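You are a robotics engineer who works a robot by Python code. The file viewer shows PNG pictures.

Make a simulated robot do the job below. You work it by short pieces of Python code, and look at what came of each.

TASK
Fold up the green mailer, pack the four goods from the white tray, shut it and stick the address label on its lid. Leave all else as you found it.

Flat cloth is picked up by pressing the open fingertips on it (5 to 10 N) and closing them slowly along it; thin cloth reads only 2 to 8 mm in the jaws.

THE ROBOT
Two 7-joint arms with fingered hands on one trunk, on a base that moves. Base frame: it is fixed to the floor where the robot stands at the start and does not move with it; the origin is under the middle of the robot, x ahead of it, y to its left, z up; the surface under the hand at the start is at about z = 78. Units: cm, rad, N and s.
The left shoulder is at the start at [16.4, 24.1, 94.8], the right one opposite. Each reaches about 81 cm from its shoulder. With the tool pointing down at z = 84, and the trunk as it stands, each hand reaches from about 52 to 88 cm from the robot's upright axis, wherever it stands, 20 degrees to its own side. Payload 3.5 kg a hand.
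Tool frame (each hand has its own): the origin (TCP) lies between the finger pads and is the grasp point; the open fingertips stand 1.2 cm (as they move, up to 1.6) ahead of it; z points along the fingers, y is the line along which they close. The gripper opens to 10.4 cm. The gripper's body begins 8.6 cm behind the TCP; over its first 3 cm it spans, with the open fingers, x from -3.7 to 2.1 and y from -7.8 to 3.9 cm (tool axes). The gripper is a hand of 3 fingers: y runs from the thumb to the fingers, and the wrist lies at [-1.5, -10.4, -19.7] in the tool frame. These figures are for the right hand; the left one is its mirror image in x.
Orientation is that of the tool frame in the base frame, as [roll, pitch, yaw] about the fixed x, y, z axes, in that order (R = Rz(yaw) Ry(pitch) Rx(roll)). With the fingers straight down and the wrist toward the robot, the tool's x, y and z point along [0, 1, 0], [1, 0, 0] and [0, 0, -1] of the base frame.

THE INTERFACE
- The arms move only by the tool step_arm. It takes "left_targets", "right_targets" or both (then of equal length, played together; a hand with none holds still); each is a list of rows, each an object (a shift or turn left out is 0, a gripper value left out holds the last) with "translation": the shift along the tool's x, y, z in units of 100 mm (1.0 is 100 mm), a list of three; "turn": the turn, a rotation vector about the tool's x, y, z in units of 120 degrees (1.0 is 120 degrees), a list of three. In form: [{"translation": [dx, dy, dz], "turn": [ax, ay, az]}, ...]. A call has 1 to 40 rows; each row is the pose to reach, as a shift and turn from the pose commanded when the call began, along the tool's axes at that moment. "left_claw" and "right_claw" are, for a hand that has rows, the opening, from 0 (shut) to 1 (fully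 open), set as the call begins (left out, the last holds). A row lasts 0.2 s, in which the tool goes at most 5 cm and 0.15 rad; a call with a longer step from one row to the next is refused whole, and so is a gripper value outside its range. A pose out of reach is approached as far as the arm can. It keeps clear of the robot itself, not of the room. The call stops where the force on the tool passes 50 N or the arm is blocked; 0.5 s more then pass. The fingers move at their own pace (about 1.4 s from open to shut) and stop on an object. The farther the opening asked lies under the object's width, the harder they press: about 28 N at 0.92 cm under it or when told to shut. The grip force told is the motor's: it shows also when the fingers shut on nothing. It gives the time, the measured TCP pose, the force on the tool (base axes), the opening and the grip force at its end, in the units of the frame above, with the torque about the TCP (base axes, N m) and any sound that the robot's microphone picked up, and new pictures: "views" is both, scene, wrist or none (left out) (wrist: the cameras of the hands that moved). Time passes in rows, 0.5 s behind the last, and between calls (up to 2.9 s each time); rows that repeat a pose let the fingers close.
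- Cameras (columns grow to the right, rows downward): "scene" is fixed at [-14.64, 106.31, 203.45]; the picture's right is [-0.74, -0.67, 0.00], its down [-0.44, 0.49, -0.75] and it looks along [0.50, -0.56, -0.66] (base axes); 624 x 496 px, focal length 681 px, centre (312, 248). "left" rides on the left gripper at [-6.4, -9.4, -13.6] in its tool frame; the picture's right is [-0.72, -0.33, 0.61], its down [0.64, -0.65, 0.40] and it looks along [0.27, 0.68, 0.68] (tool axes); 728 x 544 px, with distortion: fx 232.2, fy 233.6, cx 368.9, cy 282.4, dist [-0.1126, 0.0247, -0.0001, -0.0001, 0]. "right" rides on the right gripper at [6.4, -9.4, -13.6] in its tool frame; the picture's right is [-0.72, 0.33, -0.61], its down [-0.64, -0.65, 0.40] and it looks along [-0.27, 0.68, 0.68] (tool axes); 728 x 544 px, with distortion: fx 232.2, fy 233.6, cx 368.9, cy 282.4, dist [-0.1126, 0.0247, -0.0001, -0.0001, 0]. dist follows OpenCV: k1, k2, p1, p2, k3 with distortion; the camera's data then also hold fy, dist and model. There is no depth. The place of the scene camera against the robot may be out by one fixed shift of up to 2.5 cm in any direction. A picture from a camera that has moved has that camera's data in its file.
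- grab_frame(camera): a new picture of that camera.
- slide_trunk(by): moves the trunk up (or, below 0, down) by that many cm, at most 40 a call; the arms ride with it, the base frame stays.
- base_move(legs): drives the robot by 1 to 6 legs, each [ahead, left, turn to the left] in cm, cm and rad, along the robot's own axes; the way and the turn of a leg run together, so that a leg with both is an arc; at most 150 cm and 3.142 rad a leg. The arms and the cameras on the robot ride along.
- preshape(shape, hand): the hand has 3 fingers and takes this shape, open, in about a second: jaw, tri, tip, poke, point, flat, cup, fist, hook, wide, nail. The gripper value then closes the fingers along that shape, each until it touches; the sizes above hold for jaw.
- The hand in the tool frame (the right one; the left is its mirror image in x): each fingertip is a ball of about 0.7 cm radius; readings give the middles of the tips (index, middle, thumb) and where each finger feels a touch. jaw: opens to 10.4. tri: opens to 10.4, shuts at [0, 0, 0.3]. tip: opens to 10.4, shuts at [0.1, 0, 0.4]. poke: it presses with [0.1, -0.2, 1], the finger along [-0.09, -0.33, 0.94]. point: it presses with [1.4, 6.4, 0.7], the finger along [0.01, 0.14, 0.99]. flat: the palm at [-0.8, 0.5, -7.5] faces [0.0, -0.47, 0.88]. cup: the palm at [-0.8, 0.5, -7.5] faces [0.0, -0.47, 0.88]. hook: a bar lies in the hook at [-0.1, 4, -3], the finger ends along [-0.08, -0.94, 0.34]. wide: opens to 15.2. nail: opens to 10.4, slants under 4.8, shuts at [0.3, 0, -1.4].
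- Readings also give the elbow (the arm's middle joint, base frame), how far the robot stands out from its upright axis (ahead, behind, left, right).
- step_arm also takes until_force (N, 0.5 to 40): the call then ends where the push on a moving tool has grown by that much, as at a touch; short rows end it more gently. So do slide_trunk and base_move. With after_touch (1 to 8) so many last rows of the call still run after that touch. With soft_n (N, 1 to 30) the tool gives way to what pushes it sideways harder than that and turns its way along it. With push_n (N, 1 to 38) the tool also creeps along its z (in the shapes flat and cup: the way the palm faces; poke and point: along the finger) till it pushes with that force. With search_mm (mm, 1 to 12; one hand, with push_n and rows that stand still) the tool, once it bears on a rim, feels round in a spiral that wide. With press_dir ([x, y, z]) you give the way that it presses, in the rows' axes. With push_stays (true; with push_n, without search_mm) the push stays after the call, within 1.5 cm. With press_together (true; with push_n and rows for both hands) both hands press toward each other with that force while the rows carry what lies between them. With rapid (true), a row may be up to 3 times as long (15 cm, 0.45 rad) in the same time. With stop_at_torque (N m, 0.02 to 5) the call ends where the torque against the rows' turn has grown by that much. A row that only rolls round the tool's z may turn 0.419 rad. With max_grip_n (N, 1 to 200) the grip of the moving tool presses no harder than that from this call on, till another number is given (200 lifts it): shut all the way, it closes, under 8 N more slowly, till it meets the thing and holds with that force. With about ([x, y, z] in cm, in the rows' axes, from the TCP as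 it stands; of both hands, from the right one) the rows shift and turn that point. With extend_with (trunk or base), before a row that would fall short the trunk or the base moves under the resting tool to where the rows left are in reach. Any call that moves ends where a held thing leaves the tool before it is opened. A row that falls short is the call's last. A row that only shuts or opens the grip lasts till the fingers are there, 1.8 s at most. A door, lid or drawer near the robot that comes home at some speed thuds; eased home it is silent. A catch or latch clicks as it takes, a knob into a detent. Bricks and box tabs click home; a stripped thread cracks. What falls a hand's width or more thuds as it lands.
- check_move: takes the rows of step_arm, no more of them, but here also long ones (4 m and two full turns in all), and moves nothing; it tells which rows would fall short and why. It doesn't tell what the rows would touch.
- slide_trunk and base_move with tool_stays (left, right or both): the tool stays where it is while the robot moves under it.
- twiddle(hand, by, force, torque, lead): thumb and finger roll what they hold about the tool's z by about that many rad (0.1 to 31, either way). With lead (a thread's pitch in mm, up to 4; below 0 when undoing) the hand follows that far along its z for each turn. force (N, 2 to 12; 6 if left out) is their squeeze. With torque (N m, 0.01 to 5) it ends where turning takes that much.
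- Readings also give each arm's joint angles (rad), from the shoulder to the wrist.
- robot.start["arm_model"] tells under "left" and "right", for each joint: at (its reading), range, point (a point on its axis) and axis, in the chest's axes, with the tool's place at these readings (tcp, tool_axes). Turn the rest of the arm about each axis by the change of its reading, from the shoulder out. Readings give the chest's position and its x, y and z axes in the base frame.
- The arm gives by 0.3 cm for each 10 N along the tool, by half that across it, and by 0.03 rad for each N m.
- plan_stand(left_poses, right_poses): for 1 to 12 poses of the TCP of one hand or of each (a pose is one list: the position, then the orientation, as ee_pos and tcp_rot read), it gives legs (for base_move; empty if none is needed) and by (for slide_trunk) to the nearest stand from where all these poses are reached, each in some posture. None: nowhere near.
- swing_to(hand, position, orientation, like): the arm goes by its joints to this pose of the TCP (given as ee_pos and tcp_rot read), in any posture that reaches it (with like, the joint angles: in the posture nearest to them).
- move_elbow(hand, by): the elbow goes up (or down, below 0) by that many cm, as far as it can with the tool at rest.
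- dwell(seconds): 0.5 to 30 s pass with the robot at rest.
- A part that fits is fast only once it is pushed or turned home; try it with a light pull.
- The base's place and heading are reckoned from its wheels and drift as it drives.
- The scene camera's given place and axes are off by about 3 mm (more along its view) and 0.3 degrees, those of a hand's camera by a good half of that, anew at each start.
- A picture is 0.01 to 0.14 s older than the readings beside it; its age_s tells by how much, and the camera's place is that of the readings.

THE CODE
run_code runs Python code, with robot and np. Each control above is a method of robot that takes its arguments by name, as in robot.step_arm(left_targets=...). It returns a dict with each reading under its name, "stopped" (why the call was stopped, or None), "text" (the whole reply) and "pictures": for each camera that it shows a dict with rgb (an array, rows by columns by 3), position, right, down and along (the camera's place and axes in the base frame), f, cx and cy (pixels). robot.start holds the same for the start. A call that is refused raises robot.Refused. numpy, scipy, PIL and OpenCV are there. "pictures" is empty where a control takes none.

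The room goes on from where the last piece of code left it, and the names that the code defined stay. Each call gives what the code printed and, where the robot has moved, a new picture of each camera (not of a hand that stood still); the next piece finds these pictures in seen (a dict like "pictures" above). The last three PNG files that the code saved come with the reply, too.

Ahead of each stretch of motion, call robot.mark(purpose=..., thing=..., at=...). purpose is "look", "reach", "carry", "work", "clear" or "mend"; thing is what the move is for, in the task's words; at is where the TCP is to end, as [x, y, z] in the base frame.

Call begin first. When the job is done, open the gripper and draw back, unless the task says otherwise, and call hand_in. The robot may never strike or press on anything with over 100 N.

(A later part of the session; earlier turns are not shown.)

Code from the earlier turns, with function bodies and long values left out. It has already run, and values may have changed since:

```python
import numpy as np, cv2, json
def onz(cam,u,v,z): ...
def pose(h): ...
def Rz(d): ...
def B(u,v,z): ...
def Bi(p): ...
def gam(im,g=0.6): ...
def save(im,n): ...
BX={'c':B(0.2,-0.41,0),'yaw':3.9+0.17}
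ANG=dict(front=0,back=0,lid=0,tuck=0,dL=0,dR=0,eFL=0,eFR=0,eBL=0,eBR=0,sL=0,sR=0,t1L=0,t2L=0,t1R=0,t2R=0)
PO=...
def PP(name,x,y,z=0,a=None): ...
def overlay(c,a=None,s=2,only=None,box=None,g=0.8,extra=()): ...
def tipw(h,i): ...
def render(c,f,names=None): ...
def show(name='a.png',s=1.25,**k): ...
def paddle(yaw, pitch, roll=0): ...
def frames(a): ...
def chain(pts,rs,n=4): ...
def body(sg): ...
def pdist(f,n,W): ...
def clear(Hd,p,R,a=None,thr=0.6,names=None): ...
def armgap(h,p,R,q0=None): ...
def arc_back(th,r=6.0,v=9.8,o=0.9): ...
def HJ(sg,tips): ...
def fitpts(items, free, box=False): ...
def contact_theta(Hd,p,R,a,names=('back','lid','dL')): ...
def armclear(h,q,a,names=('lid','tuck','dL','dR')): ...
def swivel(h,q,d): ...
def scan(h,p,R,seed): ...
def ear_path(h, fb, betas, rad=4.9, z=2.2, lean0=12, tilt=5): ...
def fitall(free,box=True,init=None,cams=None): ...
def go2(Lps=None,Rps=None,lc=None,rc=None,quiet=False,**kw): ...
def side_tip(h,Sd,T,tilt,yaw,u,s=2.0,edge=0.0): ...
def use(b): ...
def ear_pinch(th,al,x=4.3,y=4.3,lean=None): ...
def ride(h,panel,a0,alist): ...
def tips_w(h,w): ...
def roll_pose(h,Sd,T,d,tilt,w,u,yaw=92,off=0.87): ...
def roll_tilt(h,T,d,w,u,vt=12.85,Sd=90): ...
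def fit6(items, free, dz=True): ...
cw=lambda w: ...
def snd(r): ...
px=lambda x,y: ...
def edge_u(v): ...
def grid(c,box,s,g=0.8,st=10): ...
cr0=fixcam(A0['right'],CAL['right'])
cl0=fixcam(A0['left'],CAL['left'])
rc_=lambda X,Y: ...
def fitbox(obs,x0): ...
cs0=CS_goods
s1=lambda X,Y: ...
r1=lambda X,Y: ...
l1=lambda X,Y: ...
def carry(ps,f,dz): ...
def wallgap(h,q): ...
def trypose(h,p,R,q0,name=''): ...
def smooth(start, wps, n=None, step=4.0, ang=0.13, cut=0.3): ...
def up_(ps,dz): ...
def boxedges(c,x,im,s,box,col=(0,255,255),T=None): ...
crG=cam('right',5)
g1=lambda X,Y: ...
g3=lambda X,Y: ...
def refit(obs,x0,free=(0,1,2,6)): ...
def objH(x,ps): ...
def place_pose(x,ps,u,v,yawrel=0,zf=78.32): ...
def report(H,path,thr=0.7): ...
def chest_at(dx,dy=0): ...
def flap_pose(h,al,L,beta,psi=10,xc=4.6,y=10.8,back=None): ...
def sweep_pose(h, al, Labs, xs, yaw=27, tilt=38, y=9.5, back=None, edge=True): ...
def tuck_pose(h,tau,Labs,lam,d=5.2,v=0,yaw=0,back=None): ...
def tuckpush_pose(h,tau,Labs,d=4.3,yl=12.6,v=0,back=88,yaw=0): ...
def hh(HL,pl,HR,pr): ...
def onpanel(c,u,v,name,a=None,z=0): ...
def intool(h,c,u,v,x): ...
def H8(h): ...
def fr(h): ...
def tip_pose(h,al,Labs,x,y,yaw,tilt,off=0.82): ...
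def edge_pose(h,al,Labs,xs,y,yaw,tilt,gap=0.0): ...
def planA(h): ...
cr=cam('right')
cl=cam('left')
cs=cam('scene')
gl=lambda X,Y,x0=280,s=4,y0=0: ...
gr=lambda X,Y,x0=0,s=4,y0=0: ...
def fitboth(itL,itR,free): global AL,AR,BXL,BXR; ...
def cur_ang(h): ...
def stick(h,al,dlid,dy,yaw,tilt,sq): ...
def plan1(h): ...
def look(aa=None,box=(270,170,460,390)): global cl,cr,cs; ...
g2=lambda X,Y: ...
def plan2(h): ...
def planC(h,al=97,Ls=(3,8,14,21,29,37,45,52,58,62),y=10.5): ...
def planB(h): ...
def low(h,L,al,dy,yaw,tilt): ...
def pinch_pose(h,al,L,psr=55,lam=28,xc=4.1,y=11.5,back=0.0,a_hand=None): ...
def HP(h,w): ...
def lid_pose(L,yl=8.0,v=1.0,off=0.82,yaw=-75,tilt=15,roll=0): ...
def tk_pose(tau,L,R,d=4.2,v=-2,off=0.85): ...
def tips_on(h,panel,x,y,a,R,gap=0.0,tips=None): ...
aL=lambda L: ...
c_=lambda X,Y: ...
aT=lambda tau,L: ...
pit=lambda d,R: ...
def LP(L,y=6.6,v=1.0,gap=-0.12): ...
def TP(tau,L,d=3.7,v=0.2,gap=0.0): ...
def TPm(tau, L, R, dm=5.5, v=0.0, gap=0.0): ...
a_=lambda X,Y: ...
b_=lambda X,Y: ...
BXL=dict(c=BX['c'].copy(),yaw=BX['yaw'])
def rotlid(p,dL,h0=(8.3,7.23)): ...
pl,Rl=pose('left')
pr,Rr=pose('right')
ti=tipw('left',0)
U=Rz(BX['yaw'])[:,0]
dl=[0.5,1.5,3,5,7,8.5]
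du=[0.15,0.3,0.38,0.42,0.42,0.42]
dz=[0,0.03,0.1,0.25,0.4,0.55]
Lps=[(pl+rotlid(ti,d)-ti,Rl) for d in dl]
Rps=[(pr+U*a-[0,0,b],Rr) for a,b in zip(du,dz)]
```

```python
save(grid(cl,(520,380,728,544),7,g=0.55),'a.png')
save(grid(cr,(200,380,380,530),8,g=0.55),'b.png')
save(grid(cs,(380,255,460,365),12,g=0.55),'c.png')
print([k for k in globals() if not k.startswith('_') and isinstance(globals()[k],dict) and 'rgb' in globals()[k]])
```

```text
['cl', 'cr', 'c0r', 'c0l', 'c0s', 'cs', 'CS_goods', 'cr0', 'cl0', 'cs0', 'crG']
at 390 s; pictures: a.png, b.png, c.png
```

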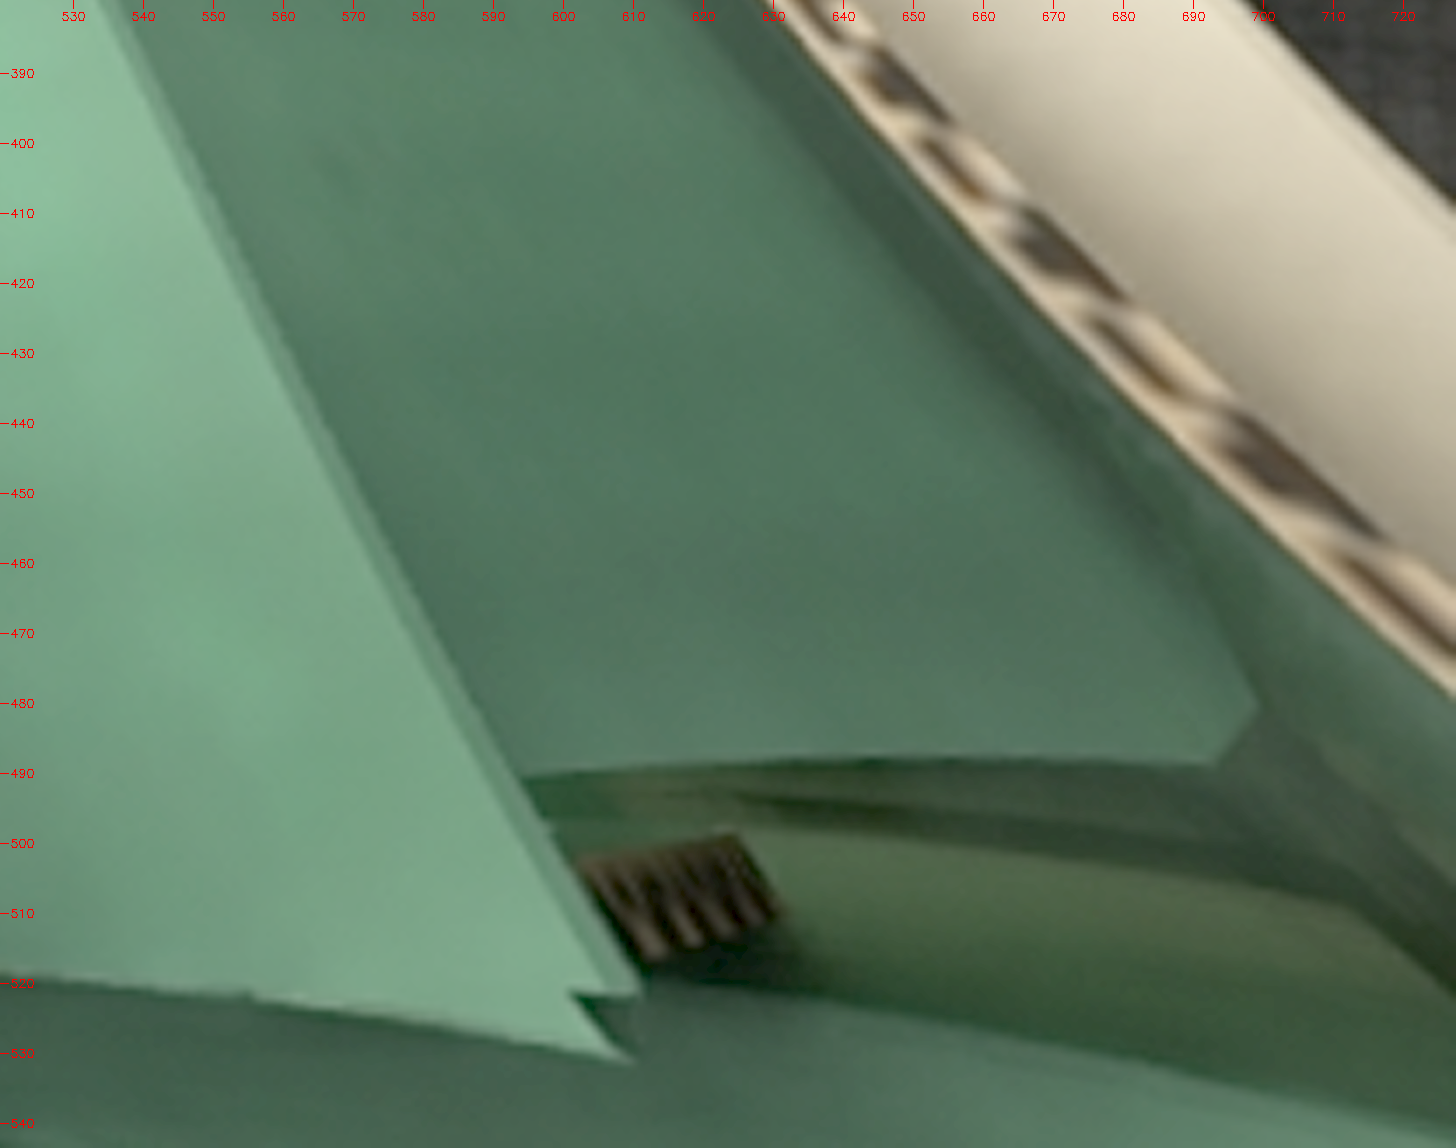

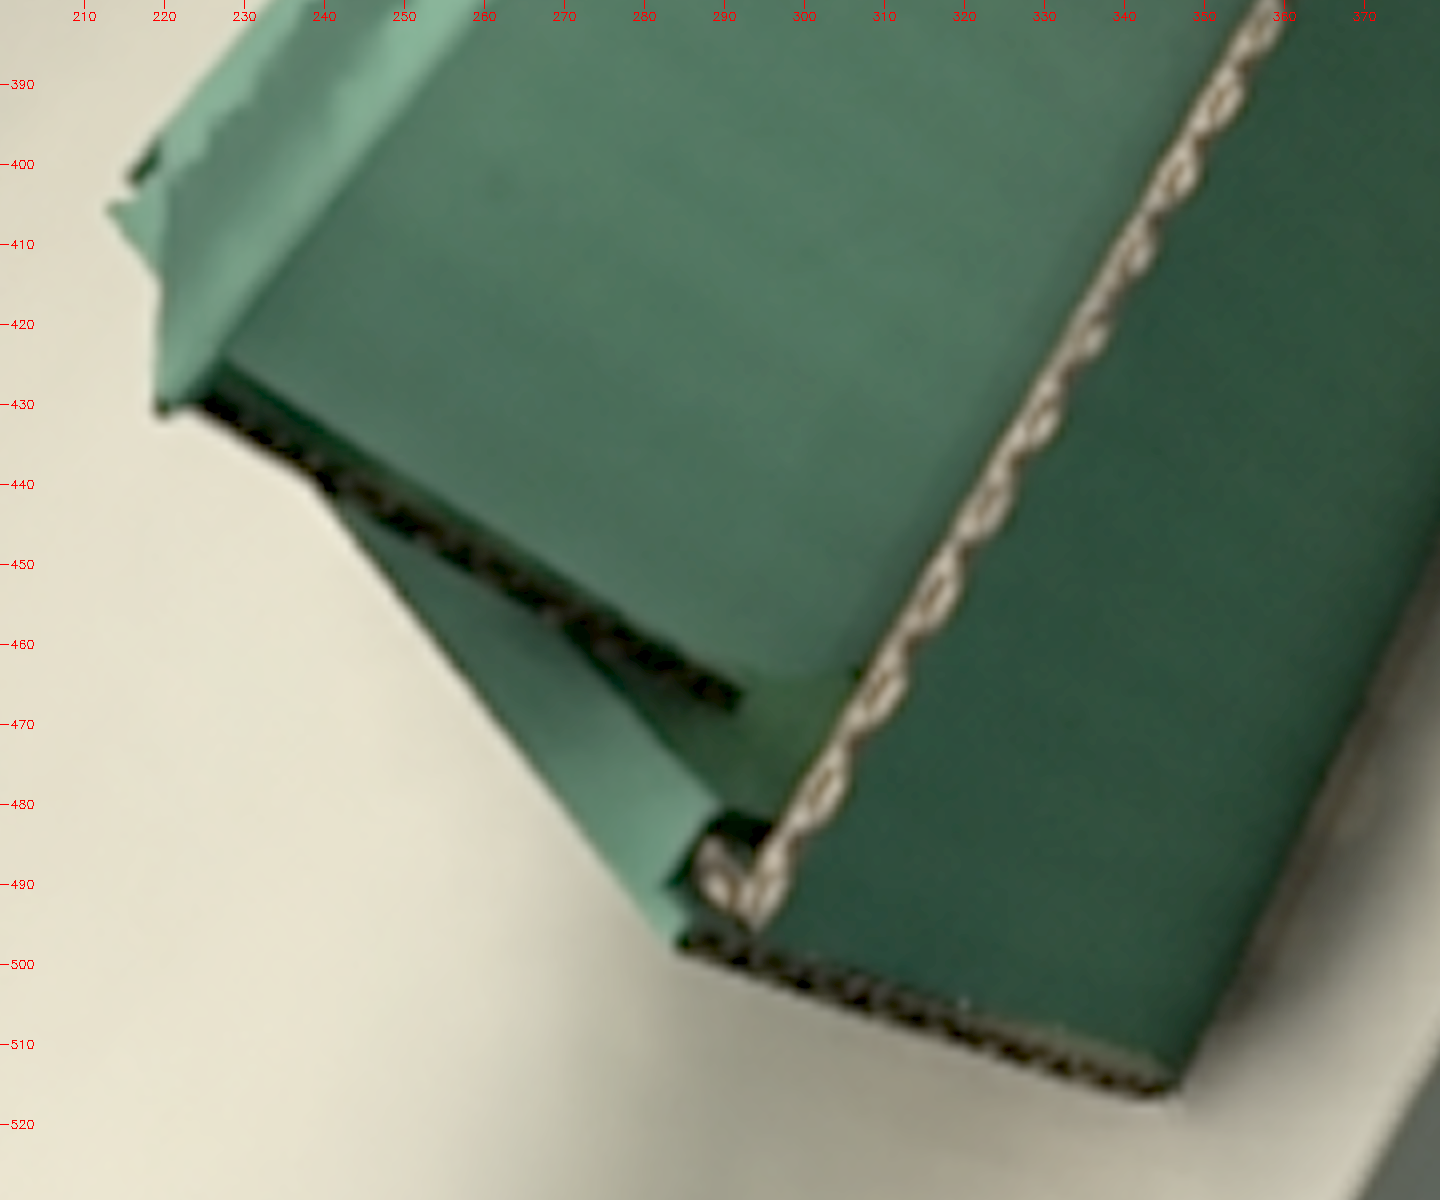

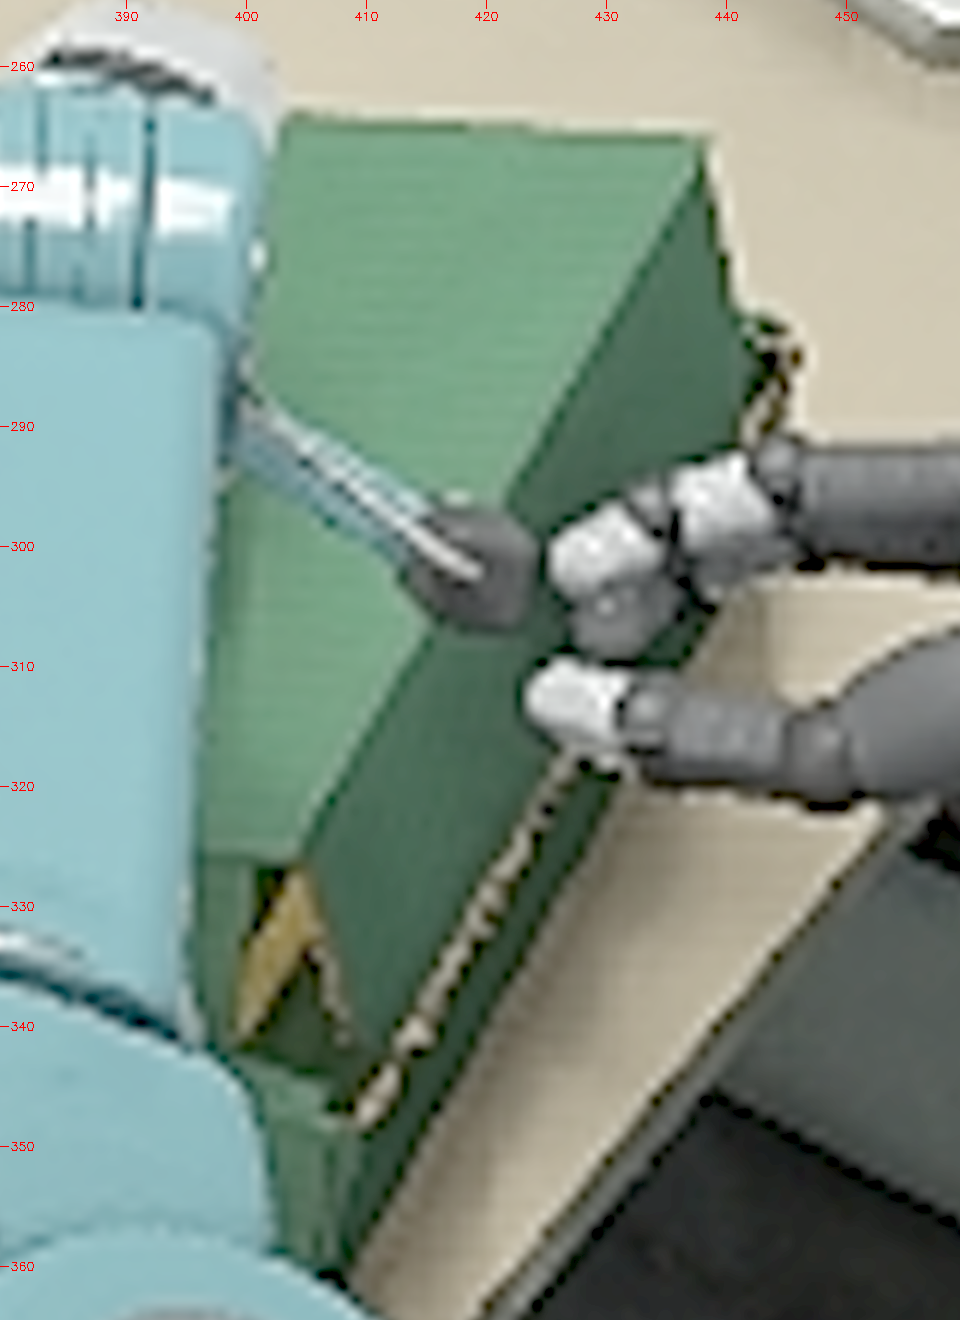

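```python
use(BXL)
items=[(cs,'lid',(10.9,15.4,0),(438.3,265.8)),]
print(PO['lid'],frames(ANG)['lid'].round(2))
for z in (80,81,82,83,84):
    print(z,[Bi(onz(cs,u,v,z)).round(1) for u,v in ((399.5,341),(405.5,333),(405,327))])
for n in ('crG','cr0','cl0','cs0'):
    c=globals()[n];print(n,c['position'].round(1))
save(np.hstack([gam(crG['rgb'],0.7),gam(cr0['rgb'],0.7),gam(cl0['rgb'],0.7)]),'a.png')
```

```text
[(0, -10.9), (15.4, -10.9), (15.4, 10.9), (0, 10.9)] [[-0.86 -0.22 -0.45 54.18]
 [-0.19  0.98 -0.1   8.42]
 [ 0.47  0.   -0.89 85.43]
 [ 0.    0.    0.    1.  ]]
80 [array([-3.8,  6.3,  1.8]), array([-4.1,  3.3,  1.8]), array([-3.2,  1.6,  1.8])]
81 [array([-4.1,  7.1,  2.8]), array([-4.3,  4.1,  2.8]), array([-3.5,  2.4,  2.8])]
82 [array([-4.4,  7.9,  3.8]), array([-4.6,  5. ,  3.8]), array([-3.8,  3.3,  3.8])]
83 [array([-4.6,  8.8,  4.8]), array([-4.9,  5.8,  4.8]), array([-4. ,  4.2,  4.8])]
84 [array([-4.9,  9.6,  5.8]), array([-5.1,  6.7,  5.8]), array([-4.3,  5. ,  5.8])]
crG [ 41.2 -42.9  91.4]
cr0 [ 37.9   8.5 112.6]
cl0 [ 31.8  29.  119.5]
cs0 [-14.2 104.8 203.7]
at 390 s; pictures: none, as the robot has not moved
```

```python
save(gam(cv2.resize(cr0['rgb'],None,fx=2,fy=2,interpolation=cv2.INTER_CUBIC),0.65),'a.png')
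save(gam(cv2.resize(cl0['rgb'],None,fx=2,fy=2,interpolation=cv2.INTER_CUBIC),0.65),'b.png')
save(grid(cs0,(270,170,460,390),6,g=0.65),'c.png')
import os,glob,time
print(os.getcwd(),[(f,round(time.time()-os.path.getmtime(f))) for f in glob.glob('*.png')])
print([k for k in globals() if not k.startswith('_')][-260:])
```

```text
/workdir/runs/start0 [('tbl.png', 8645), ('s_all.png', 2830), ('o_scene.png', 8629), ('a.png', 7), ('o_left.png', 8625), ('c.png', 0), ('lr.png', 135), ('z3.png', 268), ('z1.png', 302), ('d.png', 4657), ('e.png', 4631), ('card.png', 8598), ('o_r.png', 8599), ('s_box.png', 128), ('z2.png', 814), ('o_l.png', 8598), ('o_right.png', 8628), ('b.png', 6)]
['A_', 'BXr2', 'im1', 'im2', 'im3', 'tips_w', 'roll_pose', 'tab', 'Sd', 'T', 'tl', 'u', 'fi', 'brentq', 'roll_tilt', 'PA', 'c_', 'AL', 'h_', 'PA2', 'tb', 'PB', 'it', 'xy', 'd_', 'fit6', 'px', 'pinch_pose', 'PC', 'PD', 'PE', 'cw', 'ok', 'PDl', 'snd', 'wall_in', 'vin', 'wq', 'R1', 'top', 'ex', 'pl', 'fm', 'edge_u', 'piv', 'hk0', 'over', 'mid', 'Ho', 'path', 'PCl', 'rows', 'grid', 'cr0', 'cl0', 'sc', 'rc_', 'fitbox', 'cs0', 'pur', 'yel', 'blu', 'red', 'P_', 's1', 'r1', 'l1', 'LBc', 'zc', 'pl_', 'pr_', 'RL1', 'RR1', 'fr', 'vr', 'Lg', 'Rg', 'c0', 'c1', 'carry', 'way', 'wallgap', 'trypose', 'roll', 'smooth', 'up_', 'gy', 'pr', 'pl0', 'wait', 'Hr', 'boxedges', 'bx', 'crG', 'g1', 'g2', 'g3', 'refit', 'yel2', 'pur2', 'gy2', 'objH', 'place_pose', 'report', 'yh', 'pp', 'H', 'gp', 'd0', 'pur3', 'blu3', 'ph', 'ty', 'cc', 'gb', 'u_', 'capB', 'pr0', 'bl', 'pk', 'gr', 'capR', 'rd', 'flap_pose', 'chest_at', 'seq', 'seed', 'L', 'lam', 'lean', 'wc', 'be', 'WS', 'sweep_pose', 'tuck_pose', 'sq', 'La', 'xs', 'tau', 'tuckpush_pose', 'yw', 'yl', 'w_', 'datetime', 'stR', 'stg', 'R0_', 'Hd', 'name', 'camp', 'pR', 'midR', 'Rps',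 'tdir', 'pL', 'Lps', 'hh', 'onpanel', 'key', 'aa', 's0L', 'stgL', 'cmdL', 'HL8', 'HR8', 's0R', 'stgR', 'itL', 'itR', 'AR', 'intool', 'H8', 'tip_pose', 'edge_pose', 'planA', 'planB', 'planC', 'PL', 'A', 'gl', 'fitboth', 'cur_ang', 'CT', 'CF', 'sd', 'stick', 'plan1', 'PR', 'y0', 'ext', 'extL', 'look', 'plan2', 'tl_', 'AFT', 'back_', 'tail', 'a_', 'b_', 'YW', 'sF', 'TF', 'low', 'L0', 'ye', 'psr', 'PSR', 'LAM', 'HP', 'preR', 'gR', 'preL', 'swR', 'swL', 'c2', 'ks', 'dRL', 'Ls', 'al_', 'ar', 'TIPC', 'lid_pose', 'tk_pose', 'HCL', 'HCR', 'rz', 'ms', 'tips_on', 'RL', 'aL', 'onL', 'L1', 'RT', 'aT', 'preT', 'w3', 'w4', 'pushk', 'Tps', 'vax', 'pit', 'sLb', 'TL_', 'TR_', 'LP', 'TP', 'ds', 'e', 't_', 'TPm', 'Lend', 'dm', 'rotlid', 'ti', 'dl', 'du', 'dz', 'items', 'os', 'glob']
at 390 s; pictures: a.png, b.png, c.png
```

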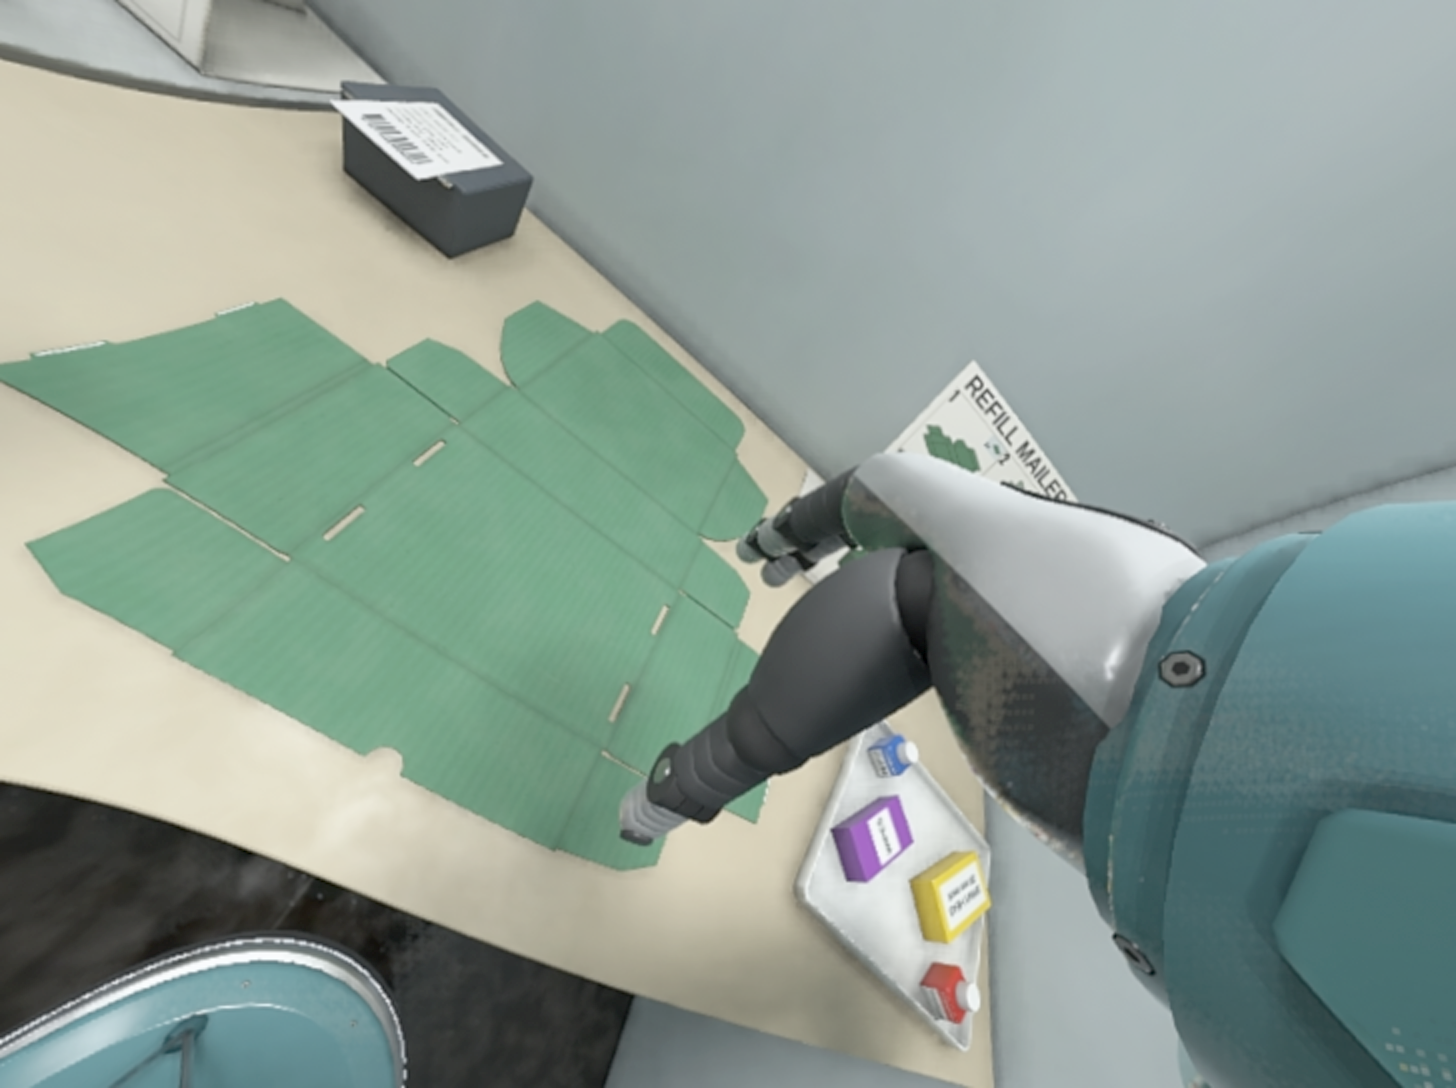

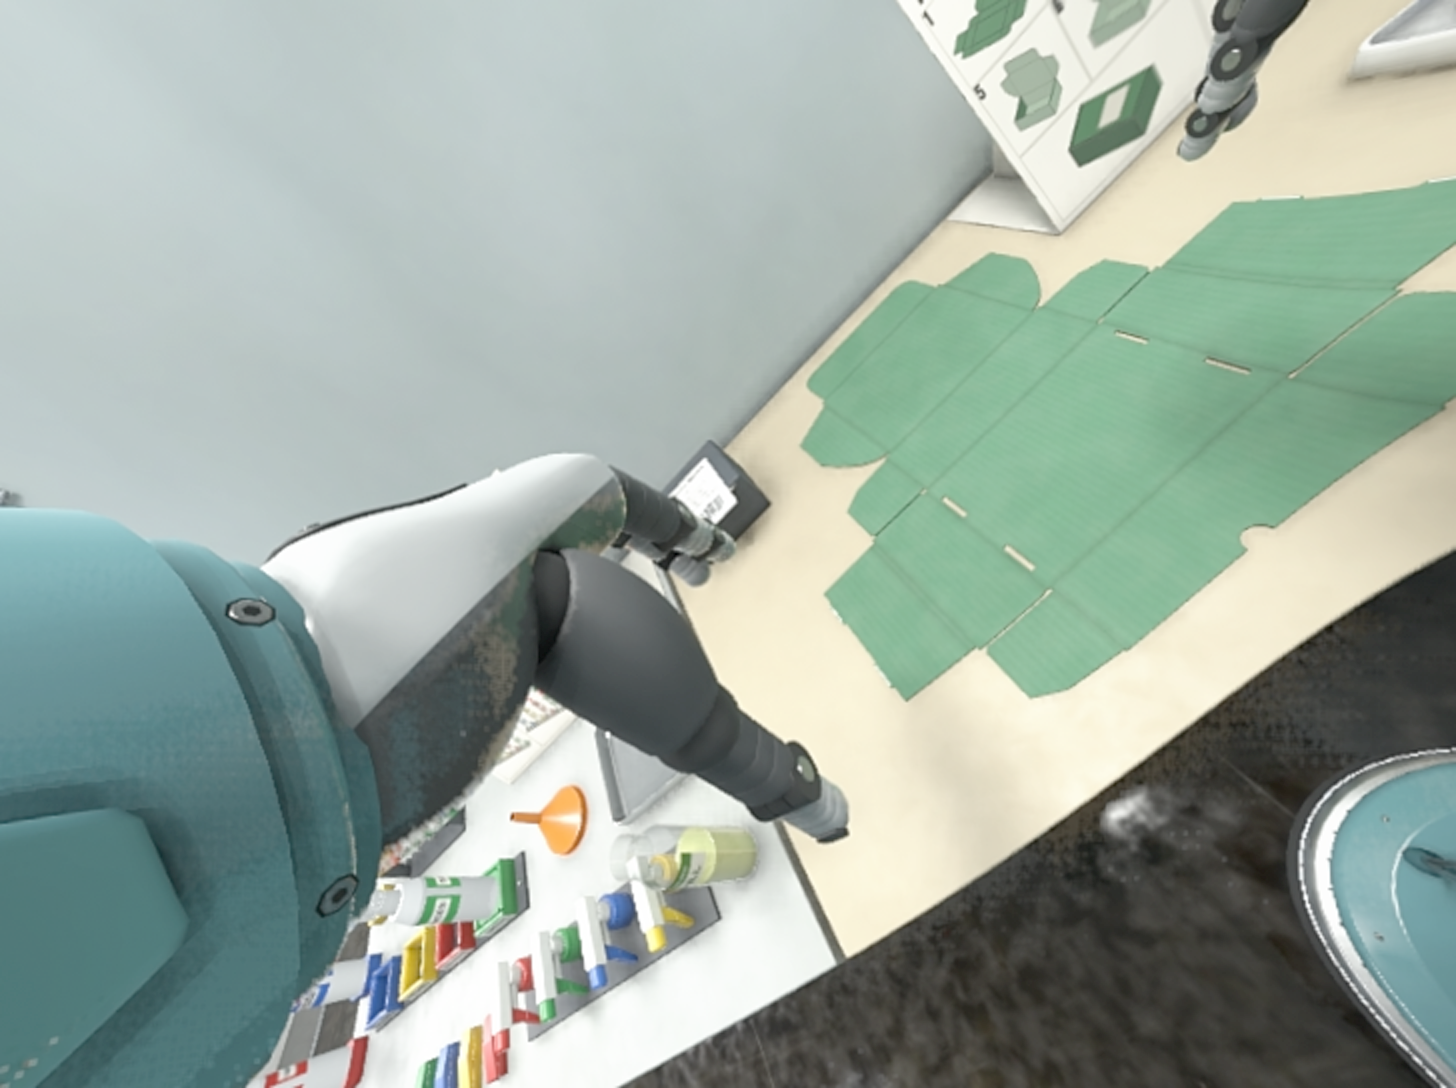

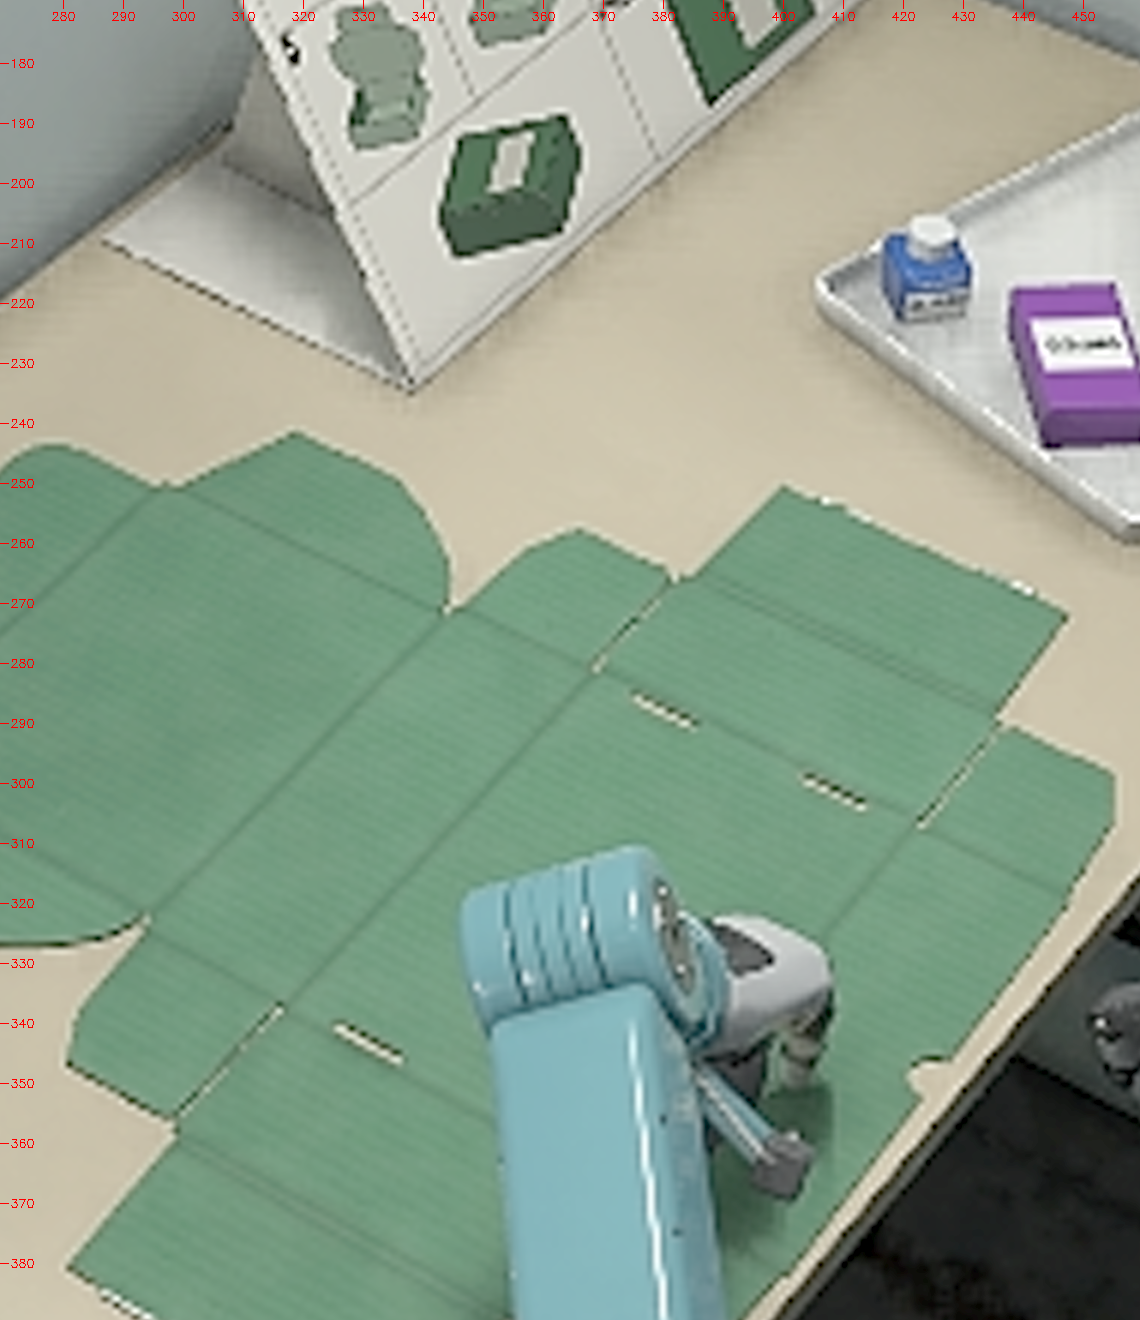

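View /workdir/runs/start0/s_all.png

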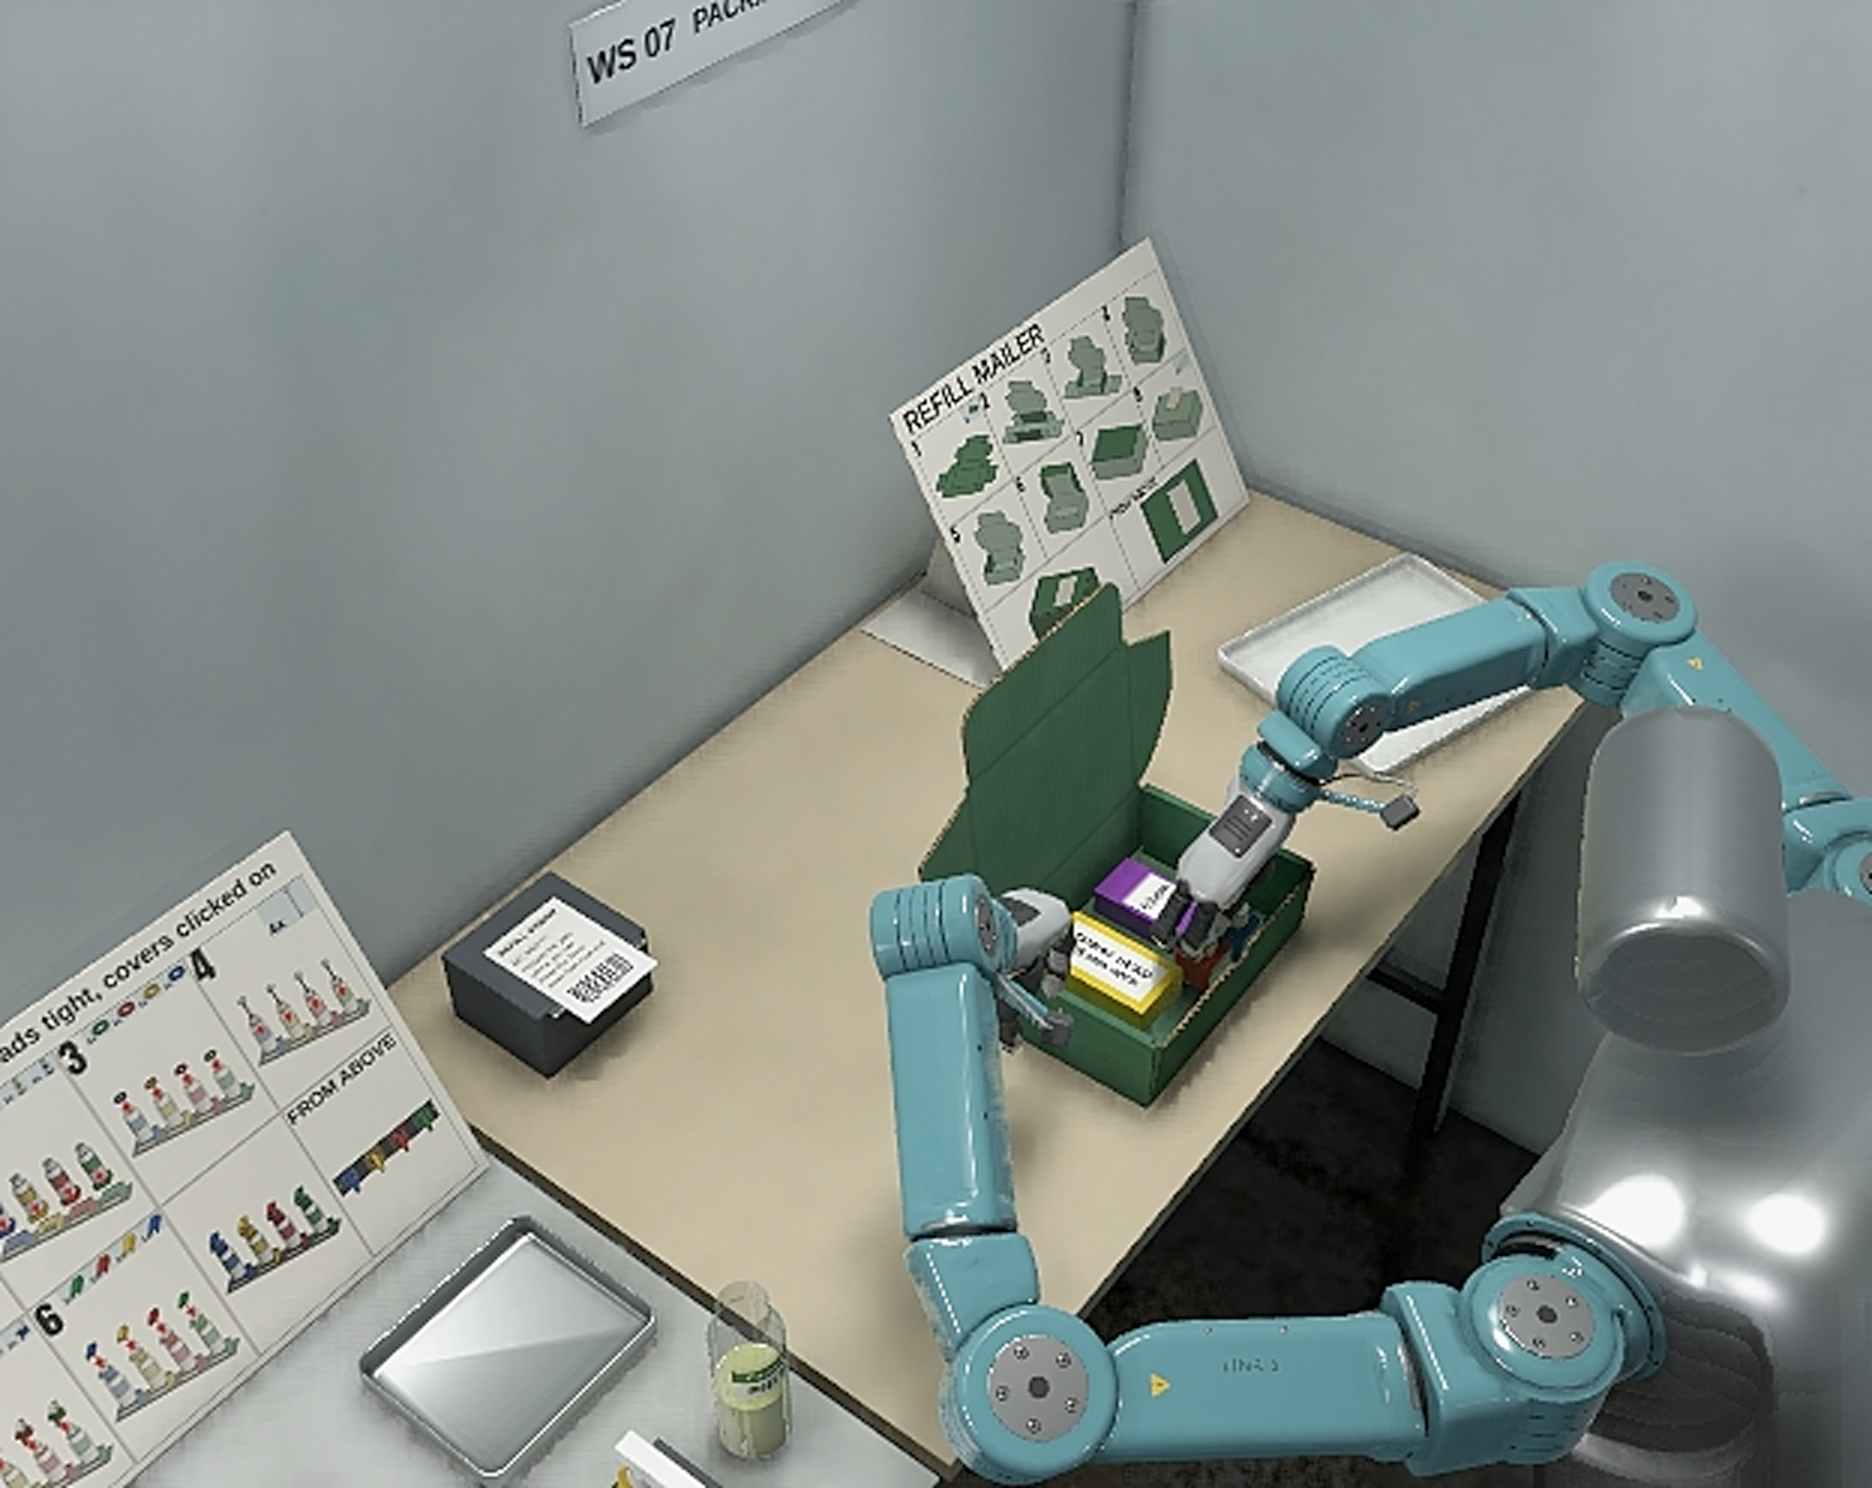

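```python
use(BXL);ANG['lid']=72;ANG['tuck']=97
items=[(cr,'front',(7.25,-11.7,0),(294.3,495)),(cr,'front',(0,-11.7,0),(346.5,515)),(cr,'lid',(15.4,10.9,0),(219.8,430.5)),
(cs,'lid',(15.4,-10.9,-0.1),(438.3,265.8)),(cs,'lid',(15.4,10.9,-0.1),(404.5,326.5)),(cs,'front',(7.25,-11.7,0),(409.3,347.5)),(cs,'front',(7.25,11.7,0),(445.5,284)),
(cl,'lid',(15.4,10.9,-0.1),(610,531)),(cl,'tuck',(6.55,8.4,-0.1),(699.5,480.5))]
s=fit6(items,['lid','tuck','front'],dz=False);print(s.fun.round(1))
BXL=dict(c=BX['c'].copy(),yaw=BX['yaw']);BXR=dict(c=BX['c'].copy(),yaw=BX['yaw'])
print('L',ANG['lid']-90+ANG['back'],'crease',Bi(PP('tuck',0,0)).round(2),'tip',Bi(PP('tuck',6.6,0)).round(2),'wall',Bi(PP('front',7.25,3)).round(2))
for h in('left','right'):
    print(h,[Bi(tipw(h,i)).round(2) for i in range(3)])
look({})
```

```text
{'lid': np.float64(76.9), 'tuck': np.float64(82.3), 'front': np.float64(82.0)} [45.76  5.93 78.2 ] 2.2 rms 12.0
[-15.2   4.4 -12.3  -6.    8.8   7.9  11.7  11.2  -5.7   3.2  -5.4   2.3  12.1   8.5  -6.3  15.5   5.  -35.8  -0. ]
L 74.42817882688752 crease [-6.6  -0.   11.37] tip [-9.2 -0.   5.3] wall [-8.93 -3.    7.09]
left [array([ 3.37,  1.16, 10.54]), array([ 4.65,  1.98, 10.73]), array([ 3.58,  2.07, 10.68])]
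right [array([-6.22, -1.22, 10.68]), array([-6.73, -1.48,  9.08]), array([-7.76,  1.79, 10.14])]
at 390 s; pictures: lr.png, s_box.png
```

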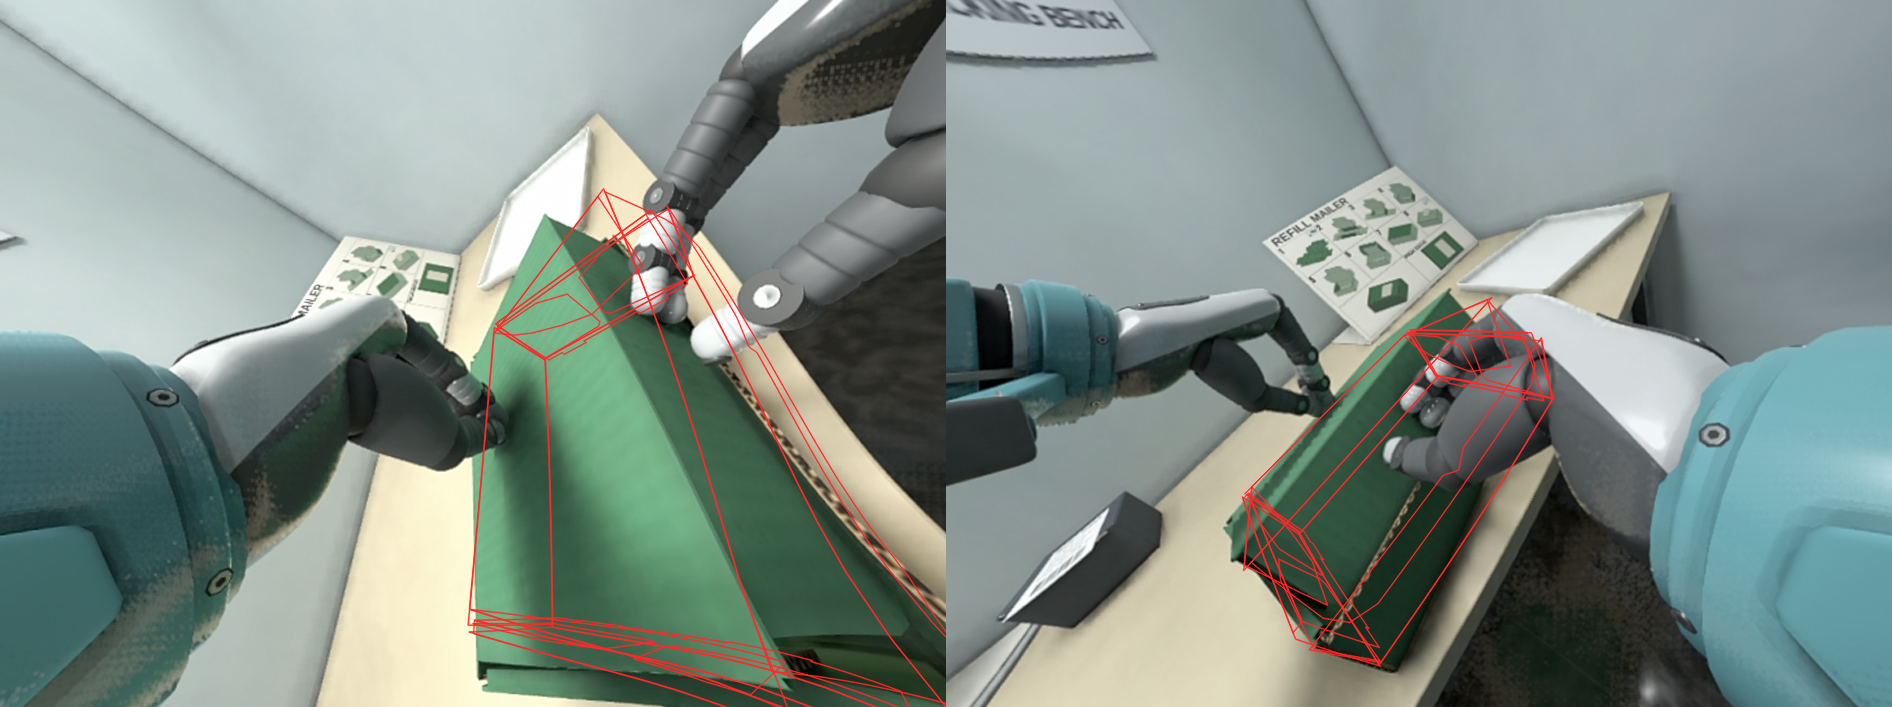

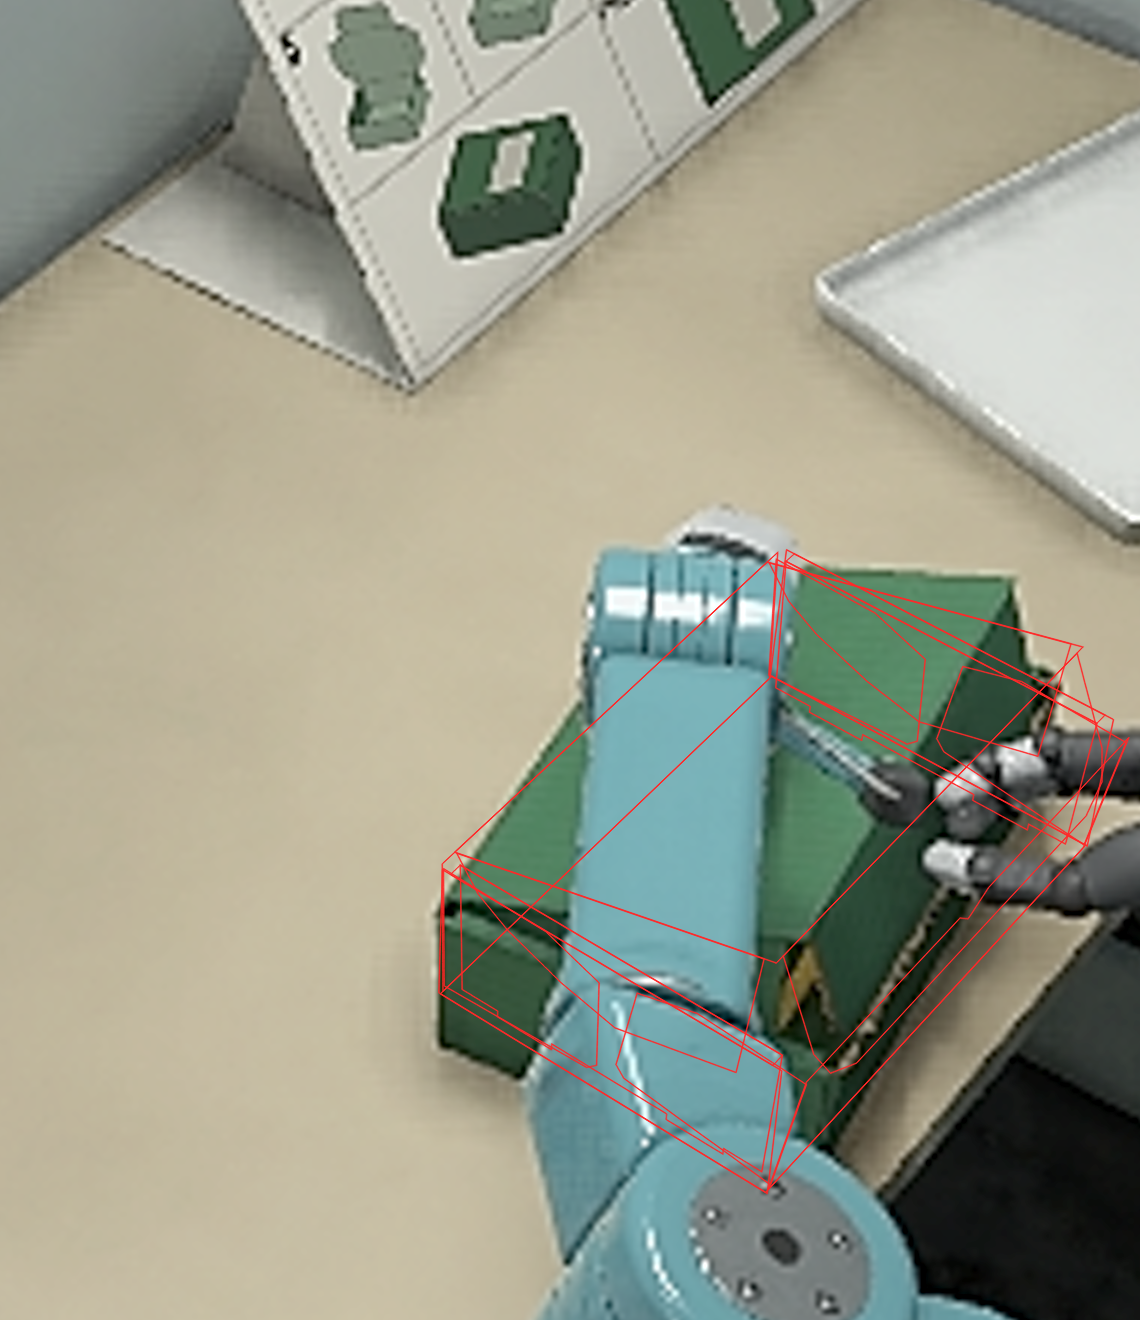

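```python
BXL=dict(c=np.array([46.14,6.61,78.2]),yaw=12.7);use(BXL);ANG.update(lid=72,tuck=97,front=85.5)
items=[(cr,'front',(7.25,-11.7,0),(294.3,495)),(cr,'front',(0,-11.7,0),(346.5,515)),(cr,'lid',(15.4,10.9,0),(219.8,430.5)),
(cs,'lid',(15.4,-10.9,-0.1),(438.3,265.8)),(cs,'lid',(15.4,10.9,-0.1),(404.5,326.5)),(cs,'front',(7.25,-11.7,0),(409.3,347.5)),(cs,'front',(7.25,11.7,0),(445.5,284)),
(cs,'sL',(0,8,0),(343.5,344.5)) if 0 else (cs,'base',(7.92,11.87,0),(343.3,344)),(cs,'back',(7.33,11.7,0),(343.5,321.5)),
(cl,'tuck',(5.9,9.9,-0.1),(699.5,480.5)),(cl,'lid',(15.4,-10.9,-0.1),(545/1.3,213/1.3))]
s=fit6(items,['lid','tuck','front'],dz=False);print(s.fun.round(1))
BXL=dict(c=BX['c'].copy(),yaw=BX['yaw']);BXR=dict(c=BX['c'].copy(),yaw=BX['yaw'])
print('L',ANG['lid']-90+ANG['back'],'crease',Bi(PP('tuck',0,0)).round(2),'tip',Bi(PP('tuck',6.6,0)).round(2),'wall',Bi(PP('front',7.25,3)).round(2))
for h in('left','right'):
    print(h,[Bi(tipw(h,i)).round(2) for i in range(3)])
look({})
```

```text
{'lid': np.float64(72.0), 'tuck': np.float64(95.9), 'front': np.float64(85.8)} [46.58  7.06 78.2 ] 13.2 rms 1.5
[-2.8  2.5  1.1 -1.1 -2.2  2.2 -0.4  1.4 -1.9  0.1 -0.8  1.8 -0.4  0.7 -1.4  0.1 -1.5  1.   0.3 -3.   0.9 -0.2  0. ]
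L 69.52030083237435 crease [-6.19  0.   12.62] tip [-7.85  0.    6.23] wall [-8.45 -3.    7.14]
left [array([ 2.47, -0.41, 10.54]), array([ 3.88,  0.15, 10.73]), array([ 2.84,  0.45, 10.68])]
right [array([-7.4 , -0.91, 10.68]), array([-7.95, -1.07,  9.08]), array([-8.34,  2.34, 10.14])]
at 390 s; pictures: lr.png, s_box.png
```

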